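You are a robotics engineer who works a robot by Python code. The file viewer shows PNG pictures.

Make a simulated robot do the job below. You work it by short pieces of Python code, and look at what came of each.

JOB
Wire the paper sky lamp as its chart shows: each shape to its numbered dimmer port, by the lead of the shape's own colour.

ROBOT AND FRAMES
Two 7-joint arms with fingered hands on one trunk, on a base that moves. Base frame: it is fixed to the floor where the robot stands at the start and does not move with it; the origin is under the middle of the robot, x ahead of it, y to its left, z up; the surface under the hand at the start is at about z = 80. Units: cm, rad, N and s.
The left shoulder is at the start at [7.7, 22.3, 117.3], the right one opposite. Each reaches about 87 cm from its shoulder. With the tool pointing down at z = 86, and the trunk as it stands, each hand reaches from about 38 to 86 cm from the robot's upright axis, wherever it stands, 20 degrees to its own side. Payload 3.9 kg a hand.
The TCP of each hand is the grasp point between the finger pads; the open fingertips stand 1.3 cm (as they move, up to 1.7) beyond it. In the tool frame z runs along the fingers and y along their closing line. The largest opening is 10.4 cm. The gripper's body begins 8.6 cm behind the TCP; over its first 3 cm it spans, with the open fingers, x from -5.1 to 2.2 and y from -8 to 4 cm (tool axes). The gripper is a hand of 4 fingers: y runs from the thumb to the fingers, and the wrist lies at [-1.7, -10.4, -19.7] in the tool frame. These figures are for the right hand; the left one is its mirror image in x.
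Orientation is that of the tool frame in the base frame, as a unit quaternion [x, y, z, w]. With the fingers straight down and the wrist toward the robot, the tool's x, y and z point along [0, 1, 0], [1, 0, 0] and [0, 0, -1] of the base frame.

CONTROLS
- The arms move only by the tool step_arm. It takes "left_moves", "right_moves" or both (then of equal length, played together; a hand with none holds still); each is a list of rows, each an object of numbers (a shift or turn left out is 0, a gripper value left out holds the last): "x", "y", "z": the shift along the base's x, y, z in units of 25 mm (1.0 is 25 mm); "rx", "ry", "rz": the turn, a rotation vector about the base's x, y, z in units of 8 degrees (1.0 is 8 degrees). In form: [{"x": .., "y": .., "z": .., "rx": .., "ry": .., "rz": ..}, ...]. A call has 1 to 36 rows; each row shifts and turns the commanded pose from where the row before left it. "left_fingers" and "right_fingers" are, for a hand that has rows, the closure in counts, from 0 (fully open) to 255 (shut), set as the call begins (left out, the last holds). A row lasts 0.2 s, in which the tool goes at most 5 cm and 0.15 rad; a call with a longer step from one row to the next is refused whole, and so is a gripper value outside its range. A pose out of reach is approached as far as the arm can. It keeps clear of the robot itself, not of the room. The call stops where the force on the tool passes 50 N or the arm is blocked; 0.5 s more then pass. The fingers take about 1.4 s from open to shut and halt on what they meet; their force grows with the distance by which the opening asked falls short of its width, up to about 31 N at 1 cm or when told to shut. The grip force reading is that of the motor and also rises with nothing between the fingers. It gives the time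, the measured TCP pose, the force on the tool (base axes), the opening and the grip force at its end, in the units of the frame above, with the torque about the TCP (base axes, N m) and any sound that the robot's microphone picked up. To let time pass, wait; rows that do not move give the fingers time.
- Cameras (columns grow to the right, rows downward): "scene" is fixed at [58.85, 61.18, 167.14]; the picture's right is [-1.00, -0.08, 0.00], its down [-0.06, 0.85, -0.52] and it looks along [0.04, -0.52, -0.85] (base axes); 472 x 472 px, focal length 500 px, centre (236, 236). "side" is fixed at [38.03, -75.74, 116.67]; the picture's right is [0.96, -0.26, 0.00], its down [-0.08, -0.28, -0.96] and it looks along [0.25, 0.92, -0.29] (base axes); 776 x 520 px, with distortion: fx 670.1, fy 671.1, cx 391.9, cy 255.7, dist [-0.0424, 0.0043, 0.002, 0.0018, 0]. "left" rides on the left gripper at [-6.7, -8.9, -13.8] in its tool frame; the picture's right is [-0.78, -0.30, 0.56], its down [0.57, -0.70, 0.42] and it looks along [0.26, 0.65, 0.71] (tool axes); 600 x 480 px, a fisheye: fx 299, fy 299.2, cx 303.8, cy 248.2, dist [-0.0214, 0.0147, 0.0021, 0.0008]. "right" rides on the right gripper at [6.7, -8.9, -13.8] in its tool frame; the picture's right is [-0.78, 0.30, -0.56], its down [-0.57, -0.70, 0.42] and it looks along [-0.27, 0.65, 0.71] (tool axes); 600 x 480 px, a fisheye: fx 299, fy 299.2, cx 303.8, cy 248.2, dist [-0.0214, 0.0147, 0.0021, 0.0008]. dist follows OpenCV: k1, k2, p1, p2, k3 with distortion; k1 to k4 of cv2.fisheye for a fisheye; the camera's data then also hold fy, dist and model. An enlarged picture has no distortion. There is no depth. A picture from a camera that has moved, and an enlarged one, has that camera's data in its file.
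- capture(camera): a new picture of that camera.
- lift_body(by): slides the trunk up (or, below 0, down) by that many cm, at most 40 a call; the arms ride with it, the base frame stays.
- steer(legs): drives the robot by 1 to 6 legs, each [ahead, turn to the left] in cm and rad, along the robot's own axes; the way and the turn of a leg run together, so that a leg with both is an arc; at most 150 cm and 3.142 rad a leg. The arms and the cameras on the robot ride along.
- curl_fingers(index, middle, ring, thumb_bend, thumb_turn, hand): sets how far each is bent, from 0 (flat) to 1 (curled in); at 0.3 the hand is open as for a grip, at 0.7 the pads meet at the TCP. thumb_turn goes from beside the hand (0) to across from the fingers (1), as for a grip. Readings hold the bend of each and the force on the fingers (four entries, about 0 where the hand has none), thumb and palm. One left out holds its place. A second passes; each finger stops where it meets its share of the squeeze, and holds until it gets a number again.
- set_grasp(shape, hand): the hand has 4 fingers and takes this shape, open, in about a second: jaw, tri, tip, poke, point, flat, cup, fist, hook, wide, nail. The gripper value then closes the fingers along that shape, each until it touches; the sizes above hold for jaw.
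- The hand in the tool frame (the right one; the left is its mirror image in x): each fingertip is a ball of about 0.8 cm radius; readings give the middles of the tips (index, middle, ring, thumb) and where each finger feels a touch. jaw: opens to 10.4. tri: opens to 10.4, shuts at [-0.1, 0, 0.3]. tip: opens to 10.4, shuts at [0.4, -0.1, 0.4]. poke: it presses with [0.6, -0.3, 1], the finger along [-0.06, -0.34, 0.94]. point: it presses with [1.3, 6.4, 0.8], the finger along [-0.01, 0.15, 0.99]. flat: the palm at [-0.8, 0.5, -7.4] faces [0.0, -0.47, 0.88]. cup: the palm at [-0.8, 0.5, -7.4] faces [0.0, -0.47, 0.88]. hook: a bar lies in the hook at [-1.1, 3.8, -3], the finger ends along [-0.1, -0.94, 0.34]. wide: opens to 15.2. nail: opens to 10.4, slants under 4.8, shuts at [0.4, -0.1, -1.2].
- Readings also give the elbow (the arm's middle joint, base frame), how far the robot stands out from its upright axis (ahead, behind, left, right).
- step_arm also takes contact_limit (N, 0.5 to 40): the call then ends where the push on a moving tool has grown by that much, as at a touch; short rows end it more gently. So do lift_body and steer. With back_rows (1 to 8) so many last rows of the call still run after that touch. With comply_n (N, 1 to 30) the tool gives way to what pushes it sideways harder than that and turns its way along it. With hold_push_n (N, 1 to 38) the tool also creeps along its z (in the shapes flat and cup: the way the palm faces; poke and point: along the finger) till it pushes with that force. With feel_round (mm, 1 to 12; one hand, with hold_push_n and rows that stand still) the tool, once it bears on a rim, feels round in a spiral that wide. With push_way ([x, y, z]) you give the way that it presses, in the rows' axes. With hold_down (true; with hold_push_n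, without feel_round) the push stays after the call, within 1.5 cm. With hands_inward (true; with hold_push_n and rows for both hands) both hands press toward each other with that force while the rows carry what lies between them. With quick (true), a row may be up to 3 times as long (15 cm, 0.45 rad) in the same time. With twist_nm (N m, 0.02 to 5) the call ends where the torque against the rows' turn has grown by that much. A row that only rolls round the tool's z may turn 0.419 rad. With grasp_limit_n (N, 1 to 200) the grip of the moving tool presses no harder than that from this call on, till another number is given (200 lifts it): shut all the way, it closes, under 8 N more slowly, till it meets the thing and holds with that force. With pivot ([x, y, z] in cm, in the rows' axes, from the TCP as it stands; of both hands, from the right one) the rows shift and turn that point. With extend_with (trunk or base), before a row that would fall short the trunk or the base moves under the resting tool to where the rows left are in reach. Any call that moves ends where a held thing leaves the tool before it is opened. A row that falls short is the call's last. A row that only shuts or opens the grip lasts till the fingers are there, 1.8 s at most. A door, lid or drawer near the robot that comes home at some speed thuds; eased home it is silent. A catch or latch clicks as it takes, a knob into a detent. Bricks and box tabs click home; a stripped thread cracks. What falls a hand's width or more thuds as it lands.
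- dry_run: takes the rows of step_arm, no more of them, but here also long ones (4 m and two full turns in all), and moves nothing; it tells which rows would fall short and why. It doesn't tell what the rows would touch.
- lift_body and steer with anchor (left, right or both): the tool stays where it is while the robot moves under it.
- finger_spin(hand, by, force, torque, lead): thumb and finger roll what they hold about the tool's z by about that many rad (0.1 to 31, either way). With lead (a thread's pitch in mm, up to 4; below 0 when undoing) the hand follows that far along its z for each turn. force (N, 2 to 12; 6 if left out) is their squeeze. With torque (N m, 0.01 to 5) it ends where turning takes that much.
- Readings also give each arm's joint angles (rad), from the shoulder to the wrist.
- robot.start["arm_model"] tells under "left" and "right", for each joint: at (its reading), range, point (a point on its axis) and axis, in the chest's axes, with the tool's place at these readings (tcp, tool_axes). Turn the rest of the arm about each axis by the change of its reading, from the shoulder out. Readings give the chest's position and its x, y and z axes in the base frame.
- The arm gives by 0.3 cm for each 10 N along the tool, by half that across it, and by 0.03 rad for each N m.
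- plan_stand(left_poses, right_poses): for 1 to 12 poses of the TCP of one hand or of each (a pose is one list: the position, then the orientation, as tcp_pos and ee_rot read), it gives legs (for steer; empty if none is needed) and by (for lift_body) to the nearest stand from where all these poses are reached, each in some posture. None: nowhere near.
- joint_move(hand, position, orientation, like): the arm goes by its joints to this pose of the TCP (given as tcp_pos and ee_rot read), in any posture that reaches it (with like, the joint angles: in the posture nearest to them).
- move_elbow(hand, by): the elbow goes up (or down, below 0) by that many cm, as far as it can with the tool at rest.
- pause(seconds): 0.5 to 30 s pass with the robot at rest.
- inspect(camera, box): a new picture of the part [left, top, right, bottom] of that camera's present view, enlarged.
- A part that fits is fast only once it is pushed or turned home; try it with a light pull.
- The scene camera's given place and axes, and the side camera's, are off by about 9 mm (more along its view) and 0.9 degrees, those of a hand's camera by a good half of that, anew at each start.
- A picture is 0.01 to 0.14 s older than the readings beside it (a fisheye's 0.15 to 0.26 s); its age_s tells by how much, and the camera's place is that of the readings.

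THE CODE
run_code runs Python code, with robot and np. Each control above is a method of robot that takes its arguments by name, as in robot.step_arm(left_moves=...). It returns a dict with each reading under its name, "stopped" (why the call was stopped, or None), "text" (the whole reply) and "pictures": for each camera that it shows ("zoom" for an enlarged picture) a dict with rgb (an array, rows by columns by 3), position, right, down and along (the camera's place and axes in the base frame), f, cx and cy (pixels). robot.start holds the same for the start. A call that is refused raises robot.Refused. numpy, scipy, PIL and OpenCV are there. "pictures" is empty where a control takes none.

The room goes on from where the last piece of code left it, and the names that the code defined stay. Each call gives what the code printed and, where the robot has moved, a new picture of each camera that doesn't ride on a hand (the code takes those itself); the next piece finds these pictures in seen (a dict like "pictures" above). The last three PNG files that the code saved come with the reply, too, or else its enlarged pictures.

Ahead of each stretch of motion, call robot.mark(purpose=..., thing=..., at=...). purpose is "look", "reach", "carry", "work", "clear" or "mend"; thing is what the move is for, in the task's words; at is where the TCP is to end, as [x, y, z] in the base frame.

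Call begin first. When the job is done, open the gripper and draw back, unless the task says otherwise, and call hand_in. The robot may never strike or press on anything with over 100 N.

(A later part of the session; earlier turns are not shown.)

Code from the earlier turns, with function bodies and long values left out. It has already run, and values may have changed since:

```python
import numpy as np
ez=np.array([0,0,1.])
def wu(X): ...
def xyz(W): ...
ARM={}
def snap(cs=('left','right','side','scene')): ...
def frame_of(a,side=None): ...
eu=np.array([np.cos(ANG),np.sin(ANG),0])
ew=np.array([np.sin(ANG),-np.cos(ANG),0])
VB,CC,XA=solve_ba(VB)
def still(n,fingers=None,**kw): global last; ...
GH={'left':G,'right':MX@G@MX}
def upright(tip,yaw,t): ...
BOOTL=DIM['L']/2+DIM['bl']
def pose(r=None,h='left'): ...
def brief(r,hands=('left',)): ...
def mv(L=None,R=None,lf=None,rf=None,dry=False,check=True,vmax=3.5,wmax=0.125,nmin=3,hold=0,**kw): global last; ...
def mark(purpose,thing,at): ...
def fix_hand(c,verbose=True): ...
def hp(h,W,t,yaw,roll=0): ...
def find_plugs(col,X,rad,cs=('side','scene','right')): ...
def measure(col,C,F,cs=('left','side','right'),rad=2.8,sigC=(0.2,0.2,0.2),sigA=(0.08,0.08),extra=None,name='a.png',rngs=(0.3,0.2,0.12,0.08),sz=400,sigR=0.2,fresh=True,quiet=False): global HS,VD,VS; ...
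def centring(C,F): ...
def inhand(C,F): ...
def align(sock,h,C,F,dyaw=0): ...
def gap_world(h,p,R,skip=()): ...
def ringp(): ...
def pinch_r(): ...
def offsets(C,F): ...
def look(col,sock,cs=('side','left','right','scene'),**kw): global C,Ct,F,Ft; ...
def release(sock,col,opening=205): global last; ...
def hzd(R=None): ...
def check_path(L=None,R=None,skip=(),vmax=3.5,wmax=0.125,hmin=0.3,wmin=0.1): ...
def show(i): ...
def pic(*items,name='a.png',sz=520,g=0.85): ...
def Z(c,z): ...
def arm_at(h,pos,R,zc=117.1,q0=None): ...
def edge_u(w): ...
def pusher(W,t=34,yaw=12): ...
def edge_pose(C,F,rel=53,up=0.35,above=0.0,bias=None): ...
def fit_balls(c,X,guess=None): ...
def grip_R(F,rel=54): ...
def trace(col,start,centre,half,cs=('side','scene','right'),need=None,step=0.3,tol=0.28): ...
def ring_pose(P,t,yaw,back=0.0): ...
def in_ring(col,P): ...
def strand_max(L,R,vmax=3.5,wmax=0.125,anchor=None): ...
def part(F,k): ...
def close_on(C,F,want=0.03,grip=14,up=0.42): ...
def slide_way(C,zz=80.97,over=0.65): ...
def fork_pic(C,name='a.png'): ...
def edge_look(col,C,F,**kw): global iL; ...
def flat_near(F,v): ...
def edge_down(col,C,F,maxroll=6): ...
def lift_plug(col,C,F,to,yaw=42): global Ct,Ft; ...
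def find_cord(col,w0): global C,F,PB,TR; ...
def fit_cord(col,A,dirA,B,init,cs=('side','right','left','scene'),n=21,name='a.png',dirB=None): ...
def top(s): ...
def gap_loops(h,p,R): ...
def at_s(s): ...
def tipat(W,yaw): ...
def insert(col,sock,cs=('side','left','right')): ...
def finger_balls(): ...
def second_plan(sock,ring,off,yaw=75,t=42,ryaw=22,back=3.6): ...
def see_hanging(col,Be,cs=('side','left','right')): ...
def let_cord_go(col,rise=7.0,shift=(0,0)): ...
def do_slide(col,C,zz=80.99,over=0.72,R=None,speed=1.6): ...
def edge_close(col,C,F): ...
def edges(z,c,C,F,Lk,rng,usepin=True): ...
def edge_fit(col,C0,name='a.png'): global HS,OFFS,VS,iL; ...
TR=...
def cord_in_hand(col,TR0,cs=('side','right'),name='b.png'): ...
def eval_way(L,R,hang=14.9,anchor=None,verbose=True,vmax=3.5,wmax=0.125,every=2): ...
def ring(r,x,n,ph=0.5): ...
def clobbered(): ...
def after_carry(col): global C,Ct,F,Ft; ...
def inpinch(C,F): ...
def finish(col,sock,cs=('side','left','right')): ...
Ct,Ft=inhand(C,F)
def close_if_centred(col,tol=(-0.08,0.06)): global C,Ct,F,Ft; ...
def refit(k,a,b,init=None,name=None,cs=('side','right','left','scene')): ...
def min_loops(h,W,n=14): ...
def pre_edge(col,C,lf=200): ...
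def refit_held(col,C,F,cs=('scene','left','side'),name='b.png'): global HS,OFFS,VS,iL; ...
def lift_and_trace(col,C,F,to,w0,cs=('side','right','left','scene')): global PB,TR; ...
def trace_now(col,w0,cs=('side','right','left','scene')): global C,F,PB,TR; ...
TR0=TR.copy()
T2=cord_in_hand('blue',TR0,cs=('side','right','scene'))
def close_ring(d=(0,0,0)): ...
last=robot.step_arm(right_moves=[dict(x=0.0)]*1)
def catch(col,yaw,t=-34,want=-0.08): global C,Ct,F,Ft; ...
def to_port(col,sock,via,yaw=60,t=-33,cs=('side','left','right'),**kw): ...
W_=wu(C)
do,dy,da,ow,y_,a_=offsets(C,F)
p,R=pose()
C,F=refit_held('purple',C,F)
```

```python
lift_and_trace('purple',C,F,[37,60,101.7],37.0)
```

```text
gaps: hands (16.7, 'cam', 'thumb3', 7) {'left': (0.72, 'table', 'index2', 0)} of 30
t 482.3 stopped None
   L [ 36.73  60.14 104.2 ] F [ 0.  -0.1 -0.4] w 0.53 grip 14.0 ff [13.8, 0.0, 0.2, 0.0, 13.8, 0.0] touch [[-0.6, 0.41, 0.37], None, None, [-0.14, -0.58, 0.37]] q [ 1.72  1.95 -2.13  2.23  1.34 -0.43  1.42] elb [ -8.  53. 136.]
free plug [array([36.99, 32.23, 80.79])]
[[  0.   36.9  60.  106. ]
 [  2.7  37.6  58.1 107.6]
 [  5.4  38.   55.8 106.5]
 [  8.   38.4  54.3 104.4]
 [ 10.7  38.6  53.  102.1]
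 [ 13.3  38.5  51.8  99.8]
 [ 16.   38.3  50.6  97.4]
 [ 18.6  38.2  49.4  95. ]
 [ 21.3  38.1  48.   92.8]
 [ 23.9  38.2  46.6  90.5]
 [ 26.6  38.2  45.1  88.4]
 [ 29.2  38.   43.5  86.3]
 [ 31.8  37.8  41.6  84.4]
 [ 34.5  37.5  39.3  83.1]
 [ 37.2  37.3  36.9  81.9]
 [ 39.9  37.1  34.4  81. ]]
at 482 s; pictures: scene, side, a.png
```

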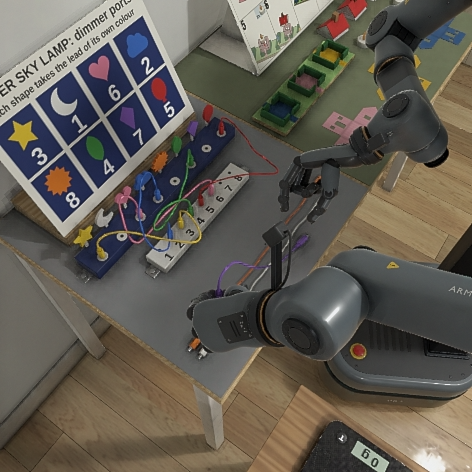

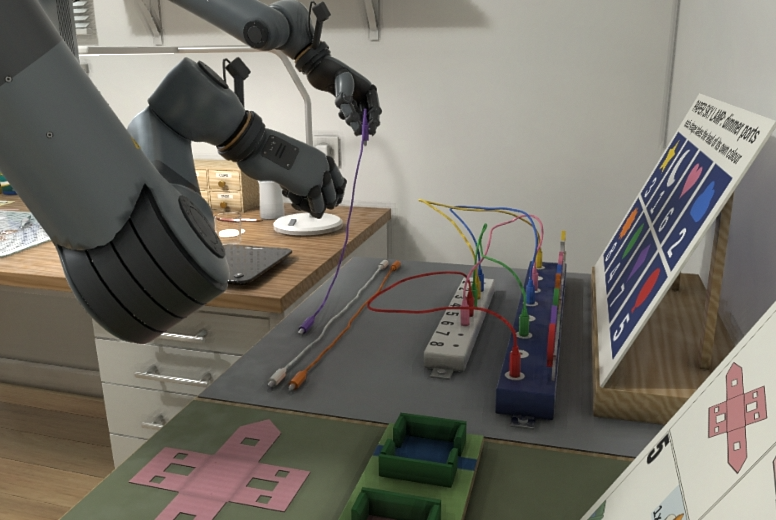

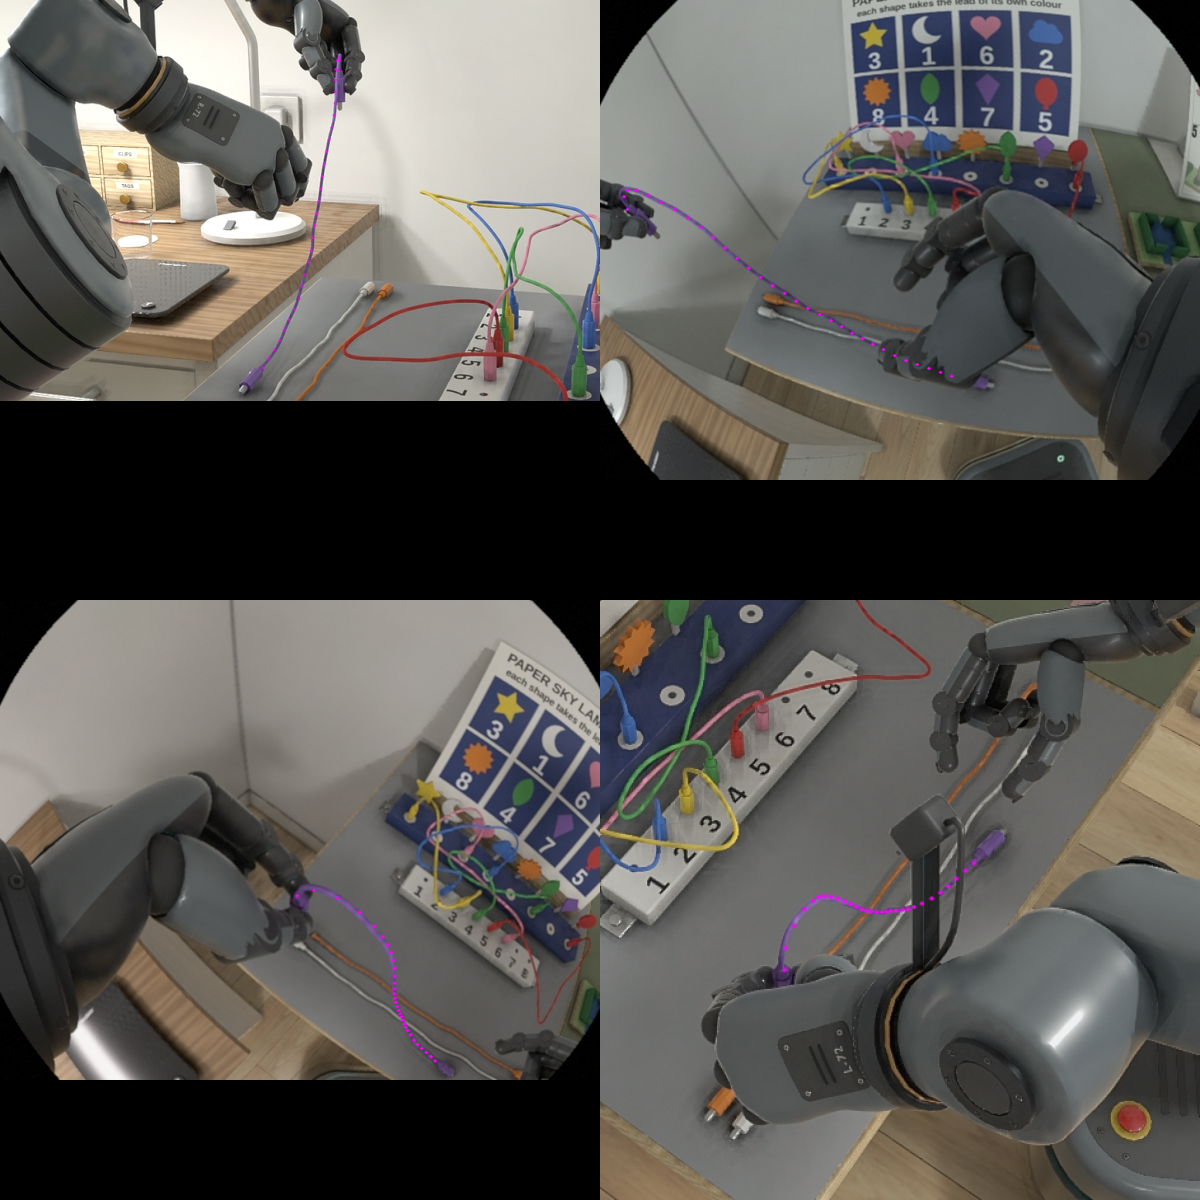

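```python
def ring_cord(col,s=27.3,yaw=4,cs=('side','right','scene')):
    global TR0,T2
    TR0=TR.copy(); P=at_s(s)+[0.25,0,0]; tg=ring_pose(P,47,yaw,-1.5); wr=[ring_pose(P,46,yaw+3,4.0),tg]
    print(P,gap_world('right',*tg)[0],np.round(arm_at('right',*tg,126.1)[:2],2),min_loops('right',wr))
    assert check_path(R=wr)
    mark('reach',col+' lead, cord',tg[0])
    mv(R=wr,vmax=2.5,hold=2)
    snap(); fix_hand('right',False); fix_hand('left',False)
    T2=cord_in_hand(col,TR0,cs=cs,name=None); pic(('right',pinch_r(),4),('left',pinch_r(),4),('scene',pinch_r(),5),sz=420,name='b.png')
    pr,Rr=pose(None,'right'); Lc=(np.array([xyz(w) for w in T2[:,1:]])-pinch_r())@(Rr@GH['right']); i=np.abs(Lc[20:,0]).argmin()+20
    return Lc[i]
def shut_ring():
    global last
    last=robot.step_arm(right_moves=[dict(x=0.0)]*8,right_fingers=255,grasp_limit_n=3.0); brief(last,('right',)); T=np.array(last['right_fingertips']); g=np.linalg.norm(T[0]-T[3]); print('   tips apart',round(g,2))
    snap(); pic(('right',pinch_r(),4),('left',pinch_r(),4),('scene',pinch_r(),5),sz=420); return g
l_=ring_cord('purple'); print(l_)
if l_[2]<-1.3 and abs(l_[1])<0.7: shut_ring()
```

```text
[38.35  44.646 87.775] (4.78, 'table', 'ring1') [0.31 2.  ] (10.3, 'yellow', 'index1', 15, 10)
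   gaps: hands (15.3, 'thumb3', 'cam', 13) {'right': (4.78, 'table', 'ring1', 13)} of 14
t 484.5 stopped None
   R [38.29 46.12 85.94] F [ 0.   0.4 -0.4] w 3.29 grip 0.1 ff [0.0, 0.0, 0.0, 0.0, 0.1, 0.1] touch None q [ 0.54  0.06 -1.42  1.46 -0.35 -1.31  2.7 ] elb [ 38.  -1. 102.]
   s 24.7 [ 1.35  0.21 -2.28] [38.55 45.92 88.51]
   s 25.4 [ 0.71  0.22 -2.13] [38.58 45.6  87.93]
   s 26.1 [ 0.07  0.23 -1.99] [38.61 45.26 87.36]
   s 26.7 [-0.59  0.22 -1.89] [38.63 44.89 86.82]
   s 27.4 [-1.24  0.17 -1.83] [38.61 44.49 86.3 ]
[ 0.065  0.227 -1.993]
t 487.3 stopped None
   R [38.28 46.1  85.95] F [ 0.1 -0.  -0. ] w 0.02 grip 2.7 ff [0.0, 0.1, 0.1, 0.2, 0.0, 0.0] touch None q [ 0.54  0.06 -1.42  1.46 -0.35 -1.31  2.7 ] elb [ 38.  -1. 102.]
   tips apart 1.39
at 487 s; pictures: scene, side, b.png, a.png
```

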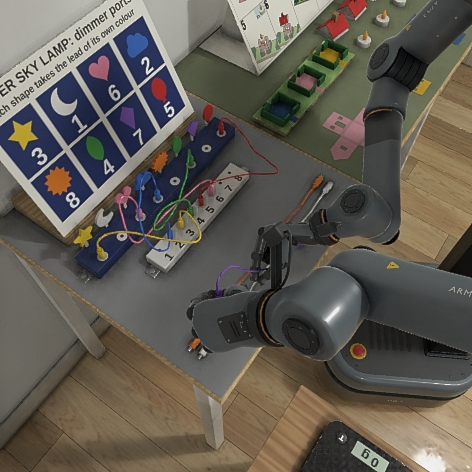

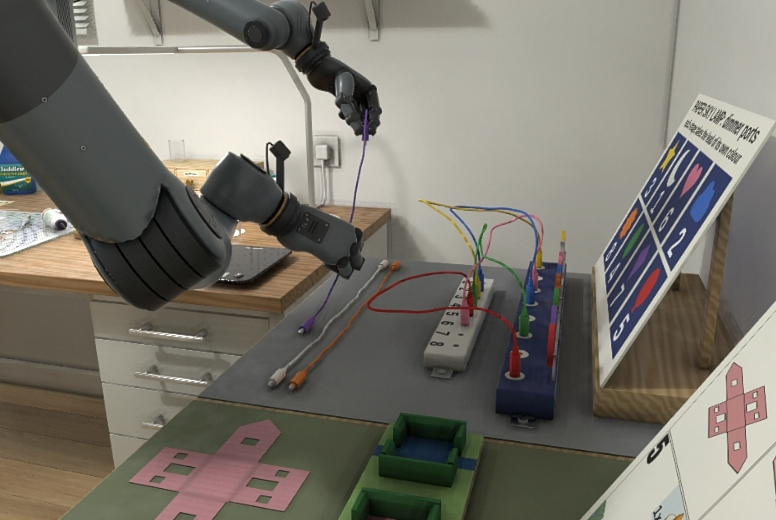

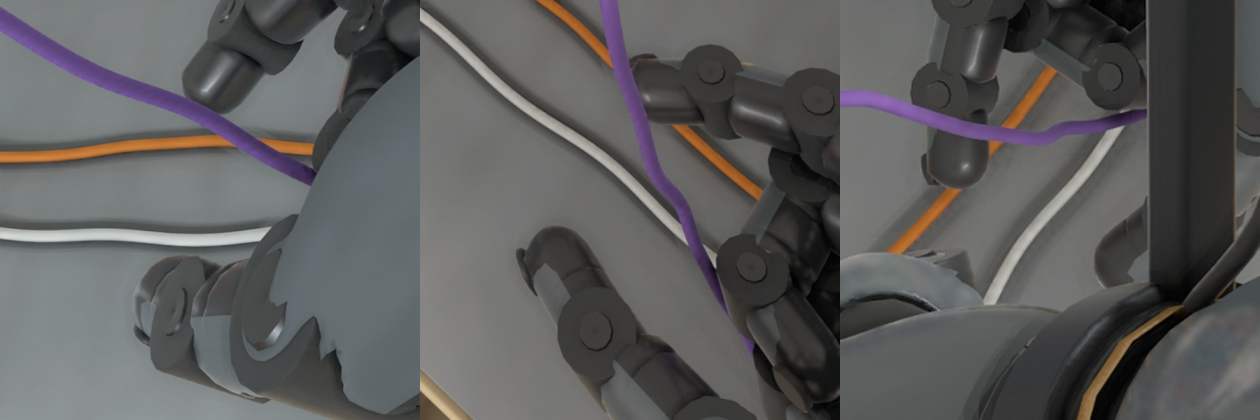

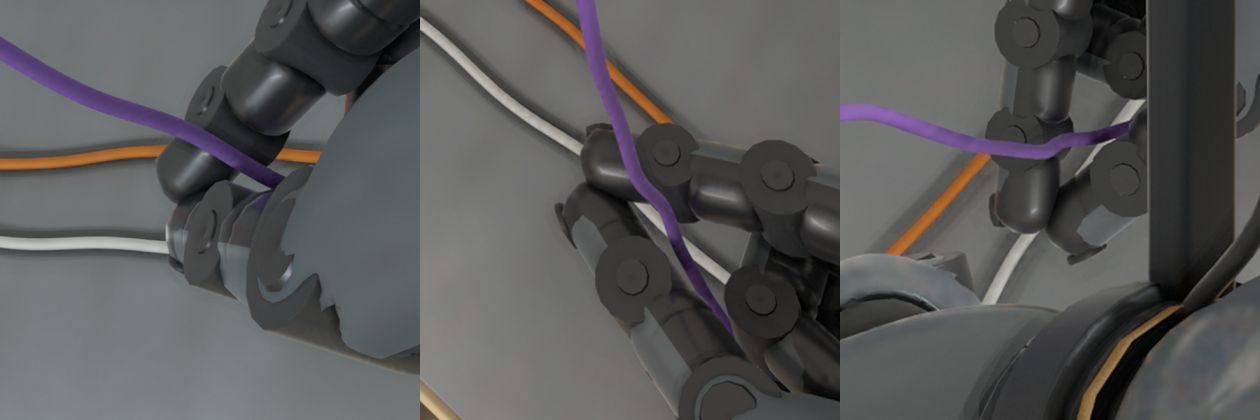

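```python
print(ARM['left']['rng'].T, Ct.round(2),Ft[:,0].round(3))
for s in ('D7','L7'):
    for y_ in (-45,-30,-15,0,15,30,45,60,75,85,95,105,115,125):
        if s=='L7' and y_<45: continue
        g_=upright(XA[s]-[0,0,0.92],y_,-33); a_=arm_at('left',*g_,126.1,q0=np.array([0.85,0.6,-1.4,1.6,0.4,-1.1,2.5]))
        print(s,y_,gap_world('left',*g_)[:2],round(a_[0],2),a_[1],a_[2].round(2),a_[3].round(0))
```

```text
[[-1.152 -0.401 -2.566  0.035 -2.862 -2.007 -3.002]
 [ 2.967  2.566  2.566  2.513  2.862  2.007  3.002]] [-0.05 -0.04  0.47] [0.558 0.238 0.795]
D7 -45 [(0.1, 'D6', 'thumb2'), (0.38, 'D6', 'thumb2')] 0.69 2 [ 1.09  0.29 -1.14  0.8   1.87 -1.15 -0.36] [ 27.  42. 114.]
D7 -30 [(0.31, 'D6', 'mid2'), (0.32, 'D6', 'mid2')] 0.9 2 [ 1.04  0.5  -1.25  1.14  1.83 -0.88  0.01] [ 24.  47. 115.]
D7 -15 [(-0.41, 'D6', 'mid2'), (-0.1, 'D6', 'mid2')] 1.04 2 [ 1.09  0.64 -1.46  1.39  1.71 -0.57  0.46] [ 22.  50. 117.]
D7 0 [(-0.72, 'D6', 'mid2'), (-0.32, 'D6', 'mid2')] 0.93 3 [ 1.12  0.73 -1.64  1.57  1.17 -0.37  1.23] [ 20.  52. 118.]
D7 15 [(-0.85, 'D6', 'mid2'), (-0.83, 'D5', 'ring1')] 0.87 4 [ 0.86  0.73 -1.4   1.65  0.66 -0.58  1.67] [ 16.  51. 113.]
D7 30 [(-0.7, 'D6', 'mid1'), (-0.7, 'D6', 'mid2')] 0.83 4 [ 0.66  0.65 -1.23  1.69  0.35 -0.81  1.92] [ 13.  49. 108.]
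D7 45 [(-0.44, 'D6', 'mid1'), (-0.19, 'D6', 'mid1')] 0.83 4 [ 0.51  0.51 -1.11  1.69  0.12 -1.02  2.1 ] [ 12.  45. 104.]
D7 60 [(-0.9, 'D6', 'index2'), (-0.74, 'D6', 'index2')] 0.75 2 [ 0.41  0.35 -1.02  1.64 -0.09 -1.22  2.25] [ 12.  40. 101.]
D7 75 [(-0.9, 'D6', 'index2'), (-0.76, 'D6', 'index2')] 0.57 2 [ 0.34  0.17 -0.95  1.54 -0.28 -1.38  2.39] [13. 35. 99.]
D7 85 [(-0.57, 'D6', 'index2'), (-0.32, 'D6', 'index2')] 0.45 2 [ 0.32  0.05 -0.91  1.46 -0.38 -1.46  2.49] [14. 32. 99.]
D7 95 [(-0.08, 'D6', 'index2'), (0.17, 'D6', 'index2')] 0.33 2 [ 0.32 -0.07 -0.86  1.35 -0.48 -1.54  2.6 ] [15. 29. 99.]
D7 105 [(0.36, 'D6', 'index3'), (0.61, 'D6', 'index3')] 0.22 2 [ 0.34 -0.18 -0.8   1.23 -0.55 -1.61  2.72] [ 17.  26. 100.]
D7 115 [(0.65, 'D6', 'index3'), (0.65, 'dimmer', 'index3')] 0.12 2 [ 0.39 -0.28 -0.73  1.09 -0.59 -1.68  2.86] [ 19.  24. 101.]
D7 125 [(0.65, 'dimmer', 'index3'), (0.84, 'D6', 'index3')] -1 7 [ 0.46 -0.35 -0.62  0.93 -0.64 -1.72  2.95] [ 21.  23. 103.]
L7 45 [(0.08, 'L6', 'mid1'), (0.32, 'L6', 'mid1')] 0.65 2 [ 0.69  0.25 -1.14  1.38  0.16 -1.03  2.12] [ 20.  40. 105.]
L7 60 [(0.03, 'L6', 'index1'), (0.54, 'L6', 'index2')] 0.51 2 [ 0.63  0.11 -1.07  1.31 -0.04 -1.2   2.31] [ 20.  36. 103.]
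L7 75 [(0.64, 'L6', 'index1'), (0.66, 'lamp', 'index3')] 0.37 2 [ 0.61 -0.04 -1.02  1.18 -0.17 -1.35  2.51] [ 21.  32. 103.]
L7 85 [(0.66, 'lamp', 'index3'), (1.19, 'L6', 'index2')] 0.27 2 [ 0.63 -0.13 -1.    1.07 -0.22 -1.44  2.65] [ 23.  30. 104.]
L7 95 [(0.66, 'lamp', 'index3'), (1.66, 'L6', 'index2')] 0.18 2 [ 0.68 -0.23 -0.97  0.92 -0.23 -1.51  2.8 ] [ 24.  27. 105.]
L7 105 [(0.66, 'lamp', 'index3'), (1.89, 'shapes', 'thumb3')] 0.05 7 [ 0.77 -0.33 -0.93  0.73 -0.2  -1.56  2.95] [ 26.  25. 107.]
L7 115 [(0.66, 'lamp', 'index3'), (1.69, 'L8', 'thumb1')] -1 7 [ 0.9  -0.35 -0.86  0.48 -0.14 -1.57  2.95] [ 28.  25. 110.]
L7 125 [(0.66, 'lamp', 'index3'), (1.52, 'shapes', 'thumb3')] -1 7 [ 1.01 -0.35 -0.35  0.25 -0.5  -1.58  2.95] [ 30.  26. 113.]
at 487 s; pictures: none, as the robot has not moved
```

```python
snap(); fix_hand('left',False); fix_hand('right',False)
refit('yellow','D3','L1',name=None); refit('red','D5','L8',name='b.png')
refit('blue','D2','L4',[[58,48.5,89],[55,52,93],[54,54,94.5],[58,52,95],[63,48.5,95],[66.5,44,92]],name='c.png')
wl=[tipat([37.2,60,101.6],42)+(3,),tipat([37.6,59.5,101.2],45)+(3,),tipat([39,53,98.5],56)+(3,),tipat([43,42,95.5],68)+(3.3,),tipat([52,30,93.5],78)+(4,),tipat([65,25,92],84)+(4,)]
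wr=[hp('right',[38.6,41,94],46,6)+(3,),hp('right',[39.3,37.4,104],44,14)+(3,),hp('right',[41.6,34.0,113.7],42,20)+(3,),hp('right',[46.3,31.8,118.8],42,22)+(3.3,),hp('right',[54,26.5,119.3],42,22)+(4,),hp('right',[65.6,24,118.0],42,22)+(4,)]
o=eval_way(wl,wr,hang=14,every=2); print(o.min(0).round(1),mv(L=wl,R=wr,dry=True))
```

```text
yellow [[58.7, 44.2, 85.6], [57.5, 44.7, 89.4], [55.1, 45.7, 92.4], [52.0, 47.2, 94.4], [49.0, 49.5, 95.0], [51.4, 52.1, 94.1], [55.1, 53.3, 93.3], [58.8, 54.6, 92.9], [62.4, 56.0, 92.0], [65.4, 57.7, 89.9], [66.7, 58.9, 86.4]]
red [[58.7, 37.5, 85.7], [57.2, 35.8, 88.7], [54.6, 32.9, 89.5], [51.9, 30.0, 89.4], [49.2, 27.1, 88.5], [49.1, 23.8, 87.3], [53.0, 23.2, 87.6], [56.8, 22.6, 88.6], [60.4, 21.4, 89.7], [64.2, 20.2, 89.4], [66.5, 19.3, 86.5]]
blue [[58.7, 47.6, 85.6], [57.6, 48.3, 89.4], [55.3, 50.2, 91.9], [53.0, 53.2, 92.9], [55.4, 55.4, 93.2], [59.0, 53.7, 93.5], [61.8, 51.0, 94.1], [64.0, 47.8, 94.7], [66.1, 44.6, 93.9], [66.6, 42.5, 90.6], [66.4, 41.7, 86.7]]
0 [ 36.9  59.9 106. ] [38.3 46.1 86.8] strand 23.7 hands 15.8 | B-L 23.9 thumb3 | strand-L 1.4 thumb3 | B-loop (15.3, 'yellow') | L (16.6, 'yellow', 'index3') R 9.8
2 [ 37.1  60.  105.9] [38.5 43.  91.2] strand 22.5 hands 18.2 | B-L 22.6 thumb3 | strand-L 1.7 thumb3 | B-loop (13.9, 'yellow') | L (16.5, 'yellow', 'index3') R 10.0
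4 [ 37.3  59.9 105.8] [38.8 40.  97. ] strand 21.7 hands 18.5 | B-L 21.8 thumb3 | strand-L 2.4 thumb3 | B-loop (13.9, 'yellow') | L (16.3, 'yellow', 'index3') R 11.9
6 [ 37.6  59.2 105.4] [ 39.3  37.7 103.4] strand 21.7 hands 18.8 | B-L 21.4 thumb3 | strand-L 3.3 thumb3 | B-loop (11.9, 'red') | L (15.6, 'yellow', 'index3') R 15.3
8 [ 38.4  55.7 104. ] [ 40.6  35.5 109.7] strand 21.2 hands 17.7 | B-L 19.9 thumb3 | strand-L 3.5 thumb2 | B-loop (10.7, 'red') | L (12.6, 'yellow', 'index3') R 20.0
10 [ 39.8  50.7 102.2] [ 42.5  33.6 114.8] strand 21.4 hands 12.1 | B-L 15.5 cam | strand-L 3.1 thumb1 | B-loop (11.9, 'red') | L (9.0, 'yellow', 'index3') R 24.2
12 [ 42.2  44.3 100.5] [ 45.3  32.3 117.8] strand 21.3 hands 6.8 | B-L 9.8 cam | strand-L 2.9 thumb1 | B-loop (13.0, 'red') | L (7.0, 'yellow', 'index3') R 26.8
14 [45.8 38.3 99.2] [ 48.6  30.2 119. ] strand 21.6 hands 4.3 | B-L 6.3 cam | strand-L 3.0 thumb1 | B-loop (13.5, 'red') | L (7.8, 'yellow', 'index2') R 28.7
16 [50.1 32.5 98.2] [ 52.4  27.7 119.3] strand 21.7 hands 3.5 | B-L 3.9 cam | strand-L 2.9 cam | B-loop (14.1, 'red') | L (6.4, 'red', 'thumb3') R 28.9
18 [55.6 28.6 97.4] [ 57.1  25.9 119. ] strand 21.9 hands 3.8 | B-L 2.8 cam | strand-L 3.1 cam | B-loop (13.4, 'red') | L (5.7, 'red', 'index3') R 28.2
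20 [61.9 26.2 96.7] [ 62.7  24.7 118.4] strand 21.8 hands 4.1 | B-L 2.4 cam | strand-L 3.2 thumb1 | B-loop (12.4, 'red') | L (5.4, 'red', 'thumb3') R 27.7
22 [65.  25.  96.3] [ 65.6  24.1 118.1] strand 21.8 hands 4.4 | B-L 2.3 cam | strand-L 3.2 thumb1 | B-loop (12.5, 'red') | L (5.0, 'red', 'thumb3') R 27.4
23 rows; every row is in reach

[21.1  3.5  2.3  1.4 10.7  5.   9.6] True
at 487 s; pictures: scene, side, b.png, c.png
```

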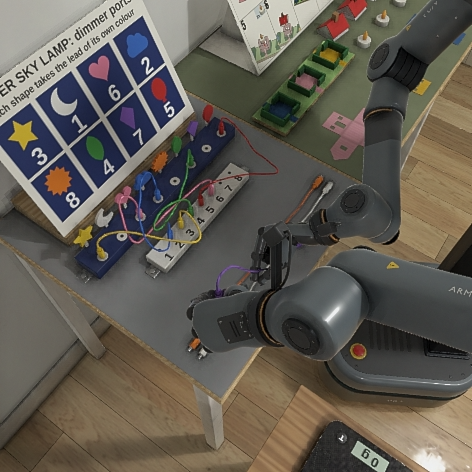

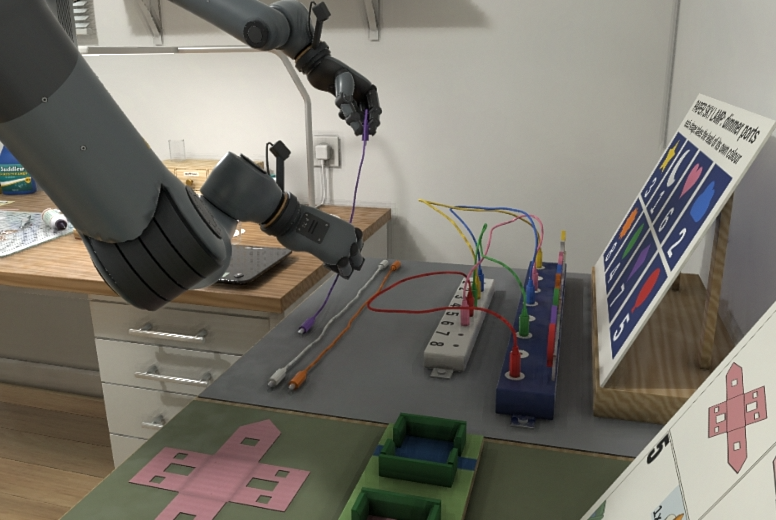

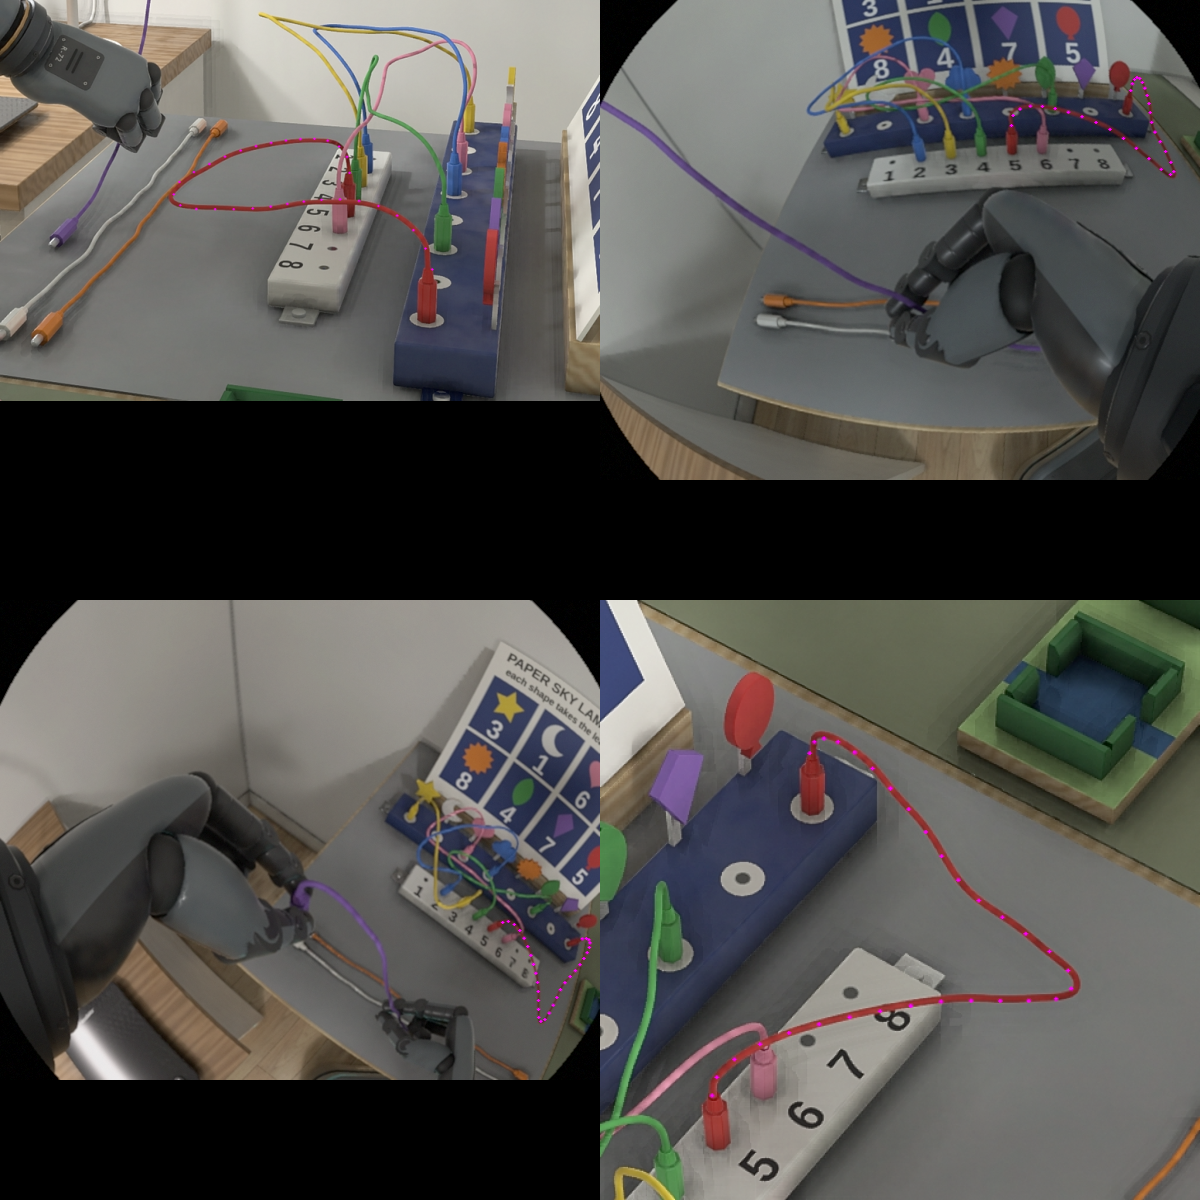

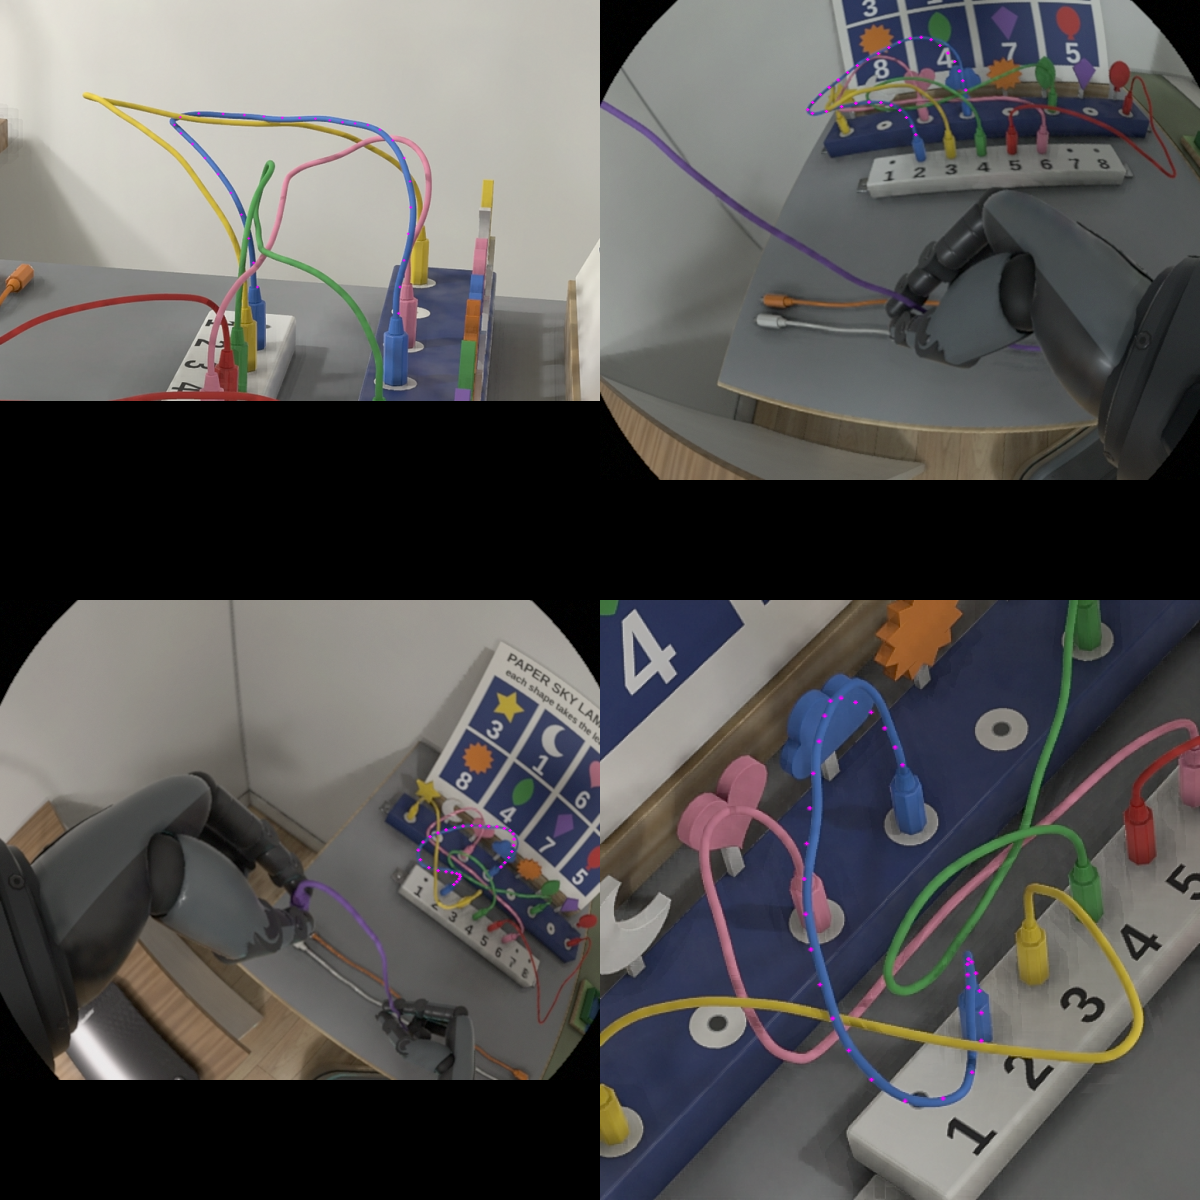

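```python
assert check_path(L=wl,R=wr,hmin=1.0)
mark('carry','purple lead',wl[-1][0])
mv(L=wl,R=wr,hold=3)
def after_carry(col):
    global C,F,Ct,Ft,HANG
    snap(); fix_hand('right',False); fix_hand('left',False); Be=pinch_r()+xyz([1.5,-2.9,-14])
    cand=find_plugs(col,Be,4.5,cs=('side','scene','right','left')); print('hanging',[((wu(P-pinch_r())).round(2),n) for P,n in cand],wu(pinch_r()))
    if cand:
        B0=min(cand,key=lambda c:np.linalg.norm(c[0]-Be)-0.7*c[1])[0]
        Bh,Fh=measure(col,B0,frame_of(-ez,eu),cs=('side','right'),sigC=(.5,.5,.5),sigA=(.1,.1),sigR=0.01,rad=3.2,rngs=(0.6,0.4,0.3,0.2,0.12,0.08),name=None); HANG=wu(Bh-pinch_r()); print('hang',HANG.round(2))
    p,R=pose(); C,F=measure(col,p+R@Ct,R@Ft,cs=('side','left','right'),sigC=(.4,.3,.3),sigA=(0.15,0.15),sigR=0.03,rngs=(0.5,0.4,0.3,0.2,0.12,0.08),name='b.png'); centring(C,F); Ct,Ft=inhand(C,F)
    print(np.round(inpinch(C,F),2),'strand',np.linalg.norm(C-F[:,0]*BOOTL-pinch_r()).round(1))
    X=(pinch_r()+C)/2; pic(('side',X,19),('scene',X,19),name='a.png',sz=560)
after_carry('purple')
```

```text
gaps: hands (3.5, 'cam', 'thumb3', 32) {'left': (5.73, 'shapes', 'index3', 45), 'right': (5.02, 'table', 'ring1', 0)} of 46
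t 492.6 stopped None
   L [64.76 25.02 94.92] F [ 0.1 -0.  -0. ] w 0.51 grip 13.9 ff [13.3, 0.1, 0.1, 0.0, 13.3, 0.0] touch [[-0.63, 0.38, 0.35], None, None, [-0.2, -0.6, 0.3]] q [ 0.89  0.13 -1.2   1.47  0.19 -1.71  2.79] elb [ 25.  38. 109.]
   R [ 65.66  23.37 118.26] F [ 0.2  0.2 -0.2] w 0.02 grip 2.8 ff [0.1, 0.0, 0.1, 0.1, 0.0, 0.0] touch None q [ 0.56  0.57 -0.18  2.19  0.7  -1.64  1.44] elb [ 48. -13. 108.]
   off left [ 0.075 -0.062  0.366]
hanging [(array([  1.32,  -3.14, -15.84]), 4), (array([  1.27,  -1.12, -16.24]), 2), (array([ -1.2 ,  -0.38, -12.81]), 2), (array([ 0.12, -2.15, -9.6 ]), 2), (array([-0.42, -3.66, -7.9 ]), 2)] [ 65.499  23.881 118.233]
plug [ 66.873  20.742 102.267] axis [ 0.024  0.013 -1.   ] [('side', 116, 0.006, 0.0), ('right', 38, 0.01, 0.05)]
hang [  1.37  -3.14 -15.97]
plug [65.318 24.947 94.337] axis [ 0.035 -0.042 -0.998] [('side', 52, 0.012, 0.01), ('left', 27, 0.008, 0.16), ('right', 30, 0.012, 0.08)]
   plug from pinch: outward -0.00, toward index 0.08, down 0.15; skew 4.0 tilt 54.8 | bias [ 0.02 -0.11 -0.35]
[-0.13 -0.01  0.2 ] strand 21.8
at 493 s; pictures: scene, side, b.png, a.png
```

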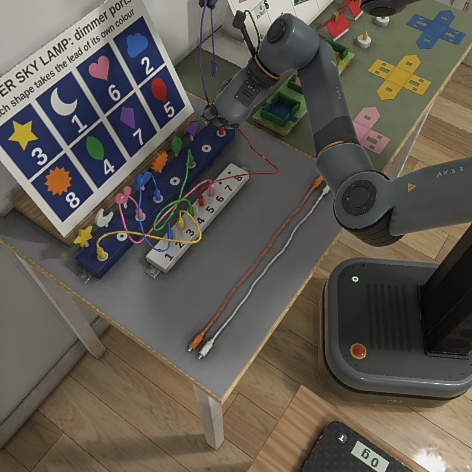

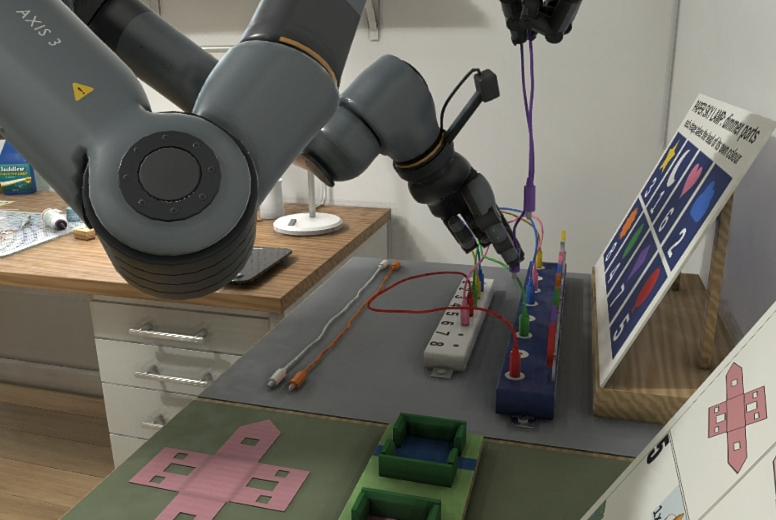

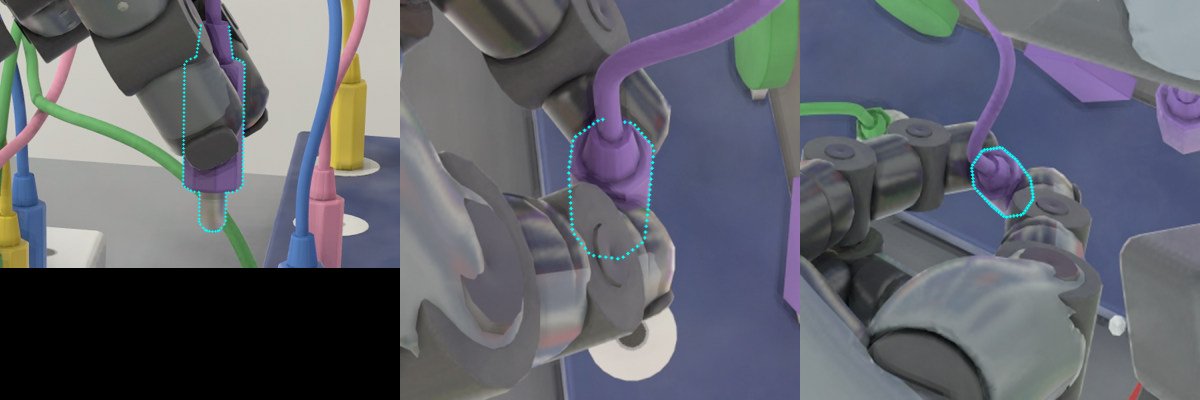

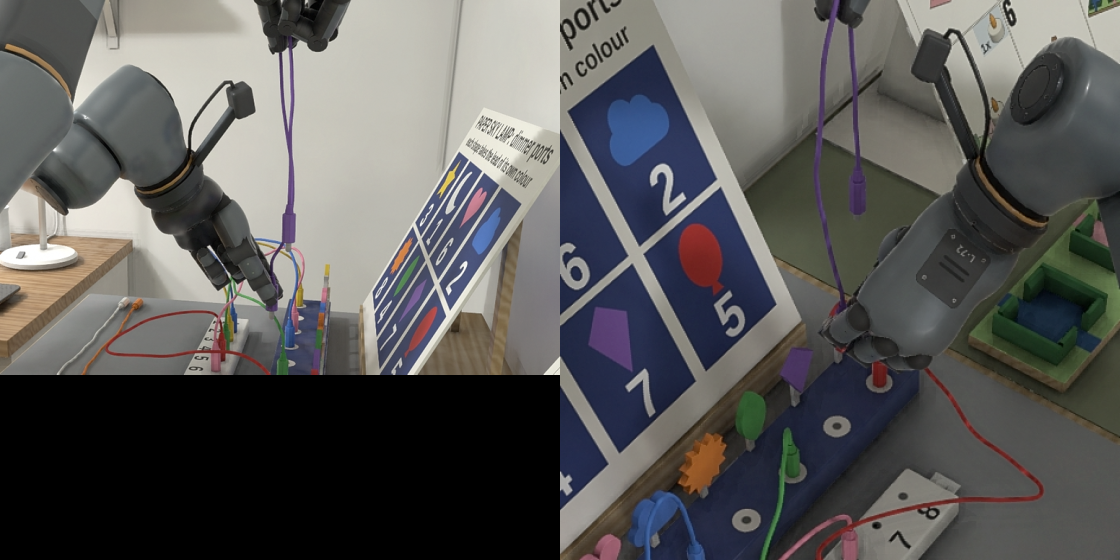

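```python
a=align('L7',0.5,C,F); seat_=align('L7',-0.92,C,F); print(gap_world('left',*seat_),gap_loops('left',*seat_))
wl=[(a[0]+xyz([-0.2,0,4.5]),a[1],3),(a[0]+xyz([0,0,1.2]),a[1],2),a+(1.2,)]
rg=np.array([66.2,25.8,108.2])
wr=[hp('right',rg+[-0.2,-0.8,5.0],41,22)+(3,),hp('right',rg+[0,-0.1,1.1],40,22)+(2,),hp('right',rg,40,22)+(1.2,)]
o=eval_way(wl,wr,hang=16,every=2)
assert check_path(L=wl,R=wr,hmin=1.0,wmin=0.5) and o[:,0].max()<22.1 and o[:,2].min()>0.5
mark('carry','purple plug to the kite socket',a[0])
mv(L=wl,R=wr,hold=2)
look('purple','L7',cs=('side','left','right'),sz=450); print(np.round(inpinch(C,F),2))
pic(('side',XA['L7']+xyz([-4,0,5]),11),('scene',XA['L7']+xyz([-4,0,5]),13),name='b.png',sz=560)
```

```text
[(0.97, 'lamp', 'index3'), (1.45, 'L6', 'index2'), (1.51, 'L6', 'index2')] [(-0.5, 'red', 'thumb1', 34), (2.0, 'green', 'index2', 39), (6.3, 'pink', 'ring1', 0)]
0 [65.3 25.  96.1] [ 65.5  24.  117.8] strand 21.8 hands 4.3 | B-L 2.2 thumb1 | strand-L 3.2 thumb1 | B-loop (10.3, 'red') | L (5.1, 'red', 'thumb3') R 27.1
2 [65.8 25.  94. ] [ 65.8  24.6 115.3] strand 21.3 hands 3.8 | B-L 1.9 thumb1 | strand-L 3.2 thumb1 | B-loop (8.2, 'red') | L (3.8, 'red', 'thumb3') R 24.7
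4 [66.2 25.  91.4] [ 66.   25.2 112.2] strand 20.8 hands 3.5 | B-L 1.7 thumb2 | strand-L 3.2 thumb1 | B-loop (6.0, 'red') | L (2.4, 'red', 'ring2') R 21.8
6 [66.4 25.  88.8] [ 66.1  25.8 109.2] strand 20.4 hands 3.3 | B-L 1.6 thumb2 | strand-L 3.3 thumb1 | B-loop (4.5, 'red') | L (0.8, 'red', 'thumb1') R 18.9
8 [66.4 25.  87.8] [ 66.2  25.8 108.3] strand 20.5 hands 3.4 | B-L 1.7 thumb2 | strand-L 3.3 thumb1 | B-loop (4.3, 'red') | L (0.1, 'red', 'thumb1') R 18.1
   gaps: hands (3.3, 'cam', 'ring2', 13) {'left': (1.89, 'L6', 'index2', 17), 'right': (14.26, 'chart', 'ring1', 17)} of 18
t 494.9 stopped None
   L [65.92 25.11 86.1 ] F [-0.  -0.1 -0.3] w 0.51 grip 14.2 ff [13.3, 0.0, 0.0, 0.1, 13.3, 0.0] touch [[-0.61, 0.37, 0.39], None, None, [-0.27, -0.62, 0.23]] q [ 0.88  0.03 -1.31  1.17  0.17 -1.53  2.84] elb [ 26.  35. 108.]
   R [ 66.42  25.61 108.35] F [-0.4 -0.2  0.2] w 0.02 grip 3.3 ff [0.0, 0.1, 0.0, 0.0, 0.0, 0.0] touch None q [ 0.41  0.54 -0.32  2.1   0.53 -1.42  1.38] elb [ 45. -15. 105.]
   off right [0.103 0.264 0.003]
plug [66.527 25.008 85.635] axis [ 0.004 -0.034 -0.999] [('side', 46, 0.01, 0.0), ('left', 28, 0.009, 0.17), ('right', 35, 0.011, 0.14)]
   plug from pinch: outward 0.01, toward index 0.08, down 0.27; skew 1.9 tilt 55.2 | bias [ 0.07 -0.14 -0.1 ]
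   tip - socket [ 0.14 -0.09  0.41] off square to the pads 0.1
[-0.12 -0.02  0.25]
at 495 s; pictures: scene, side, a.png, b.png
```

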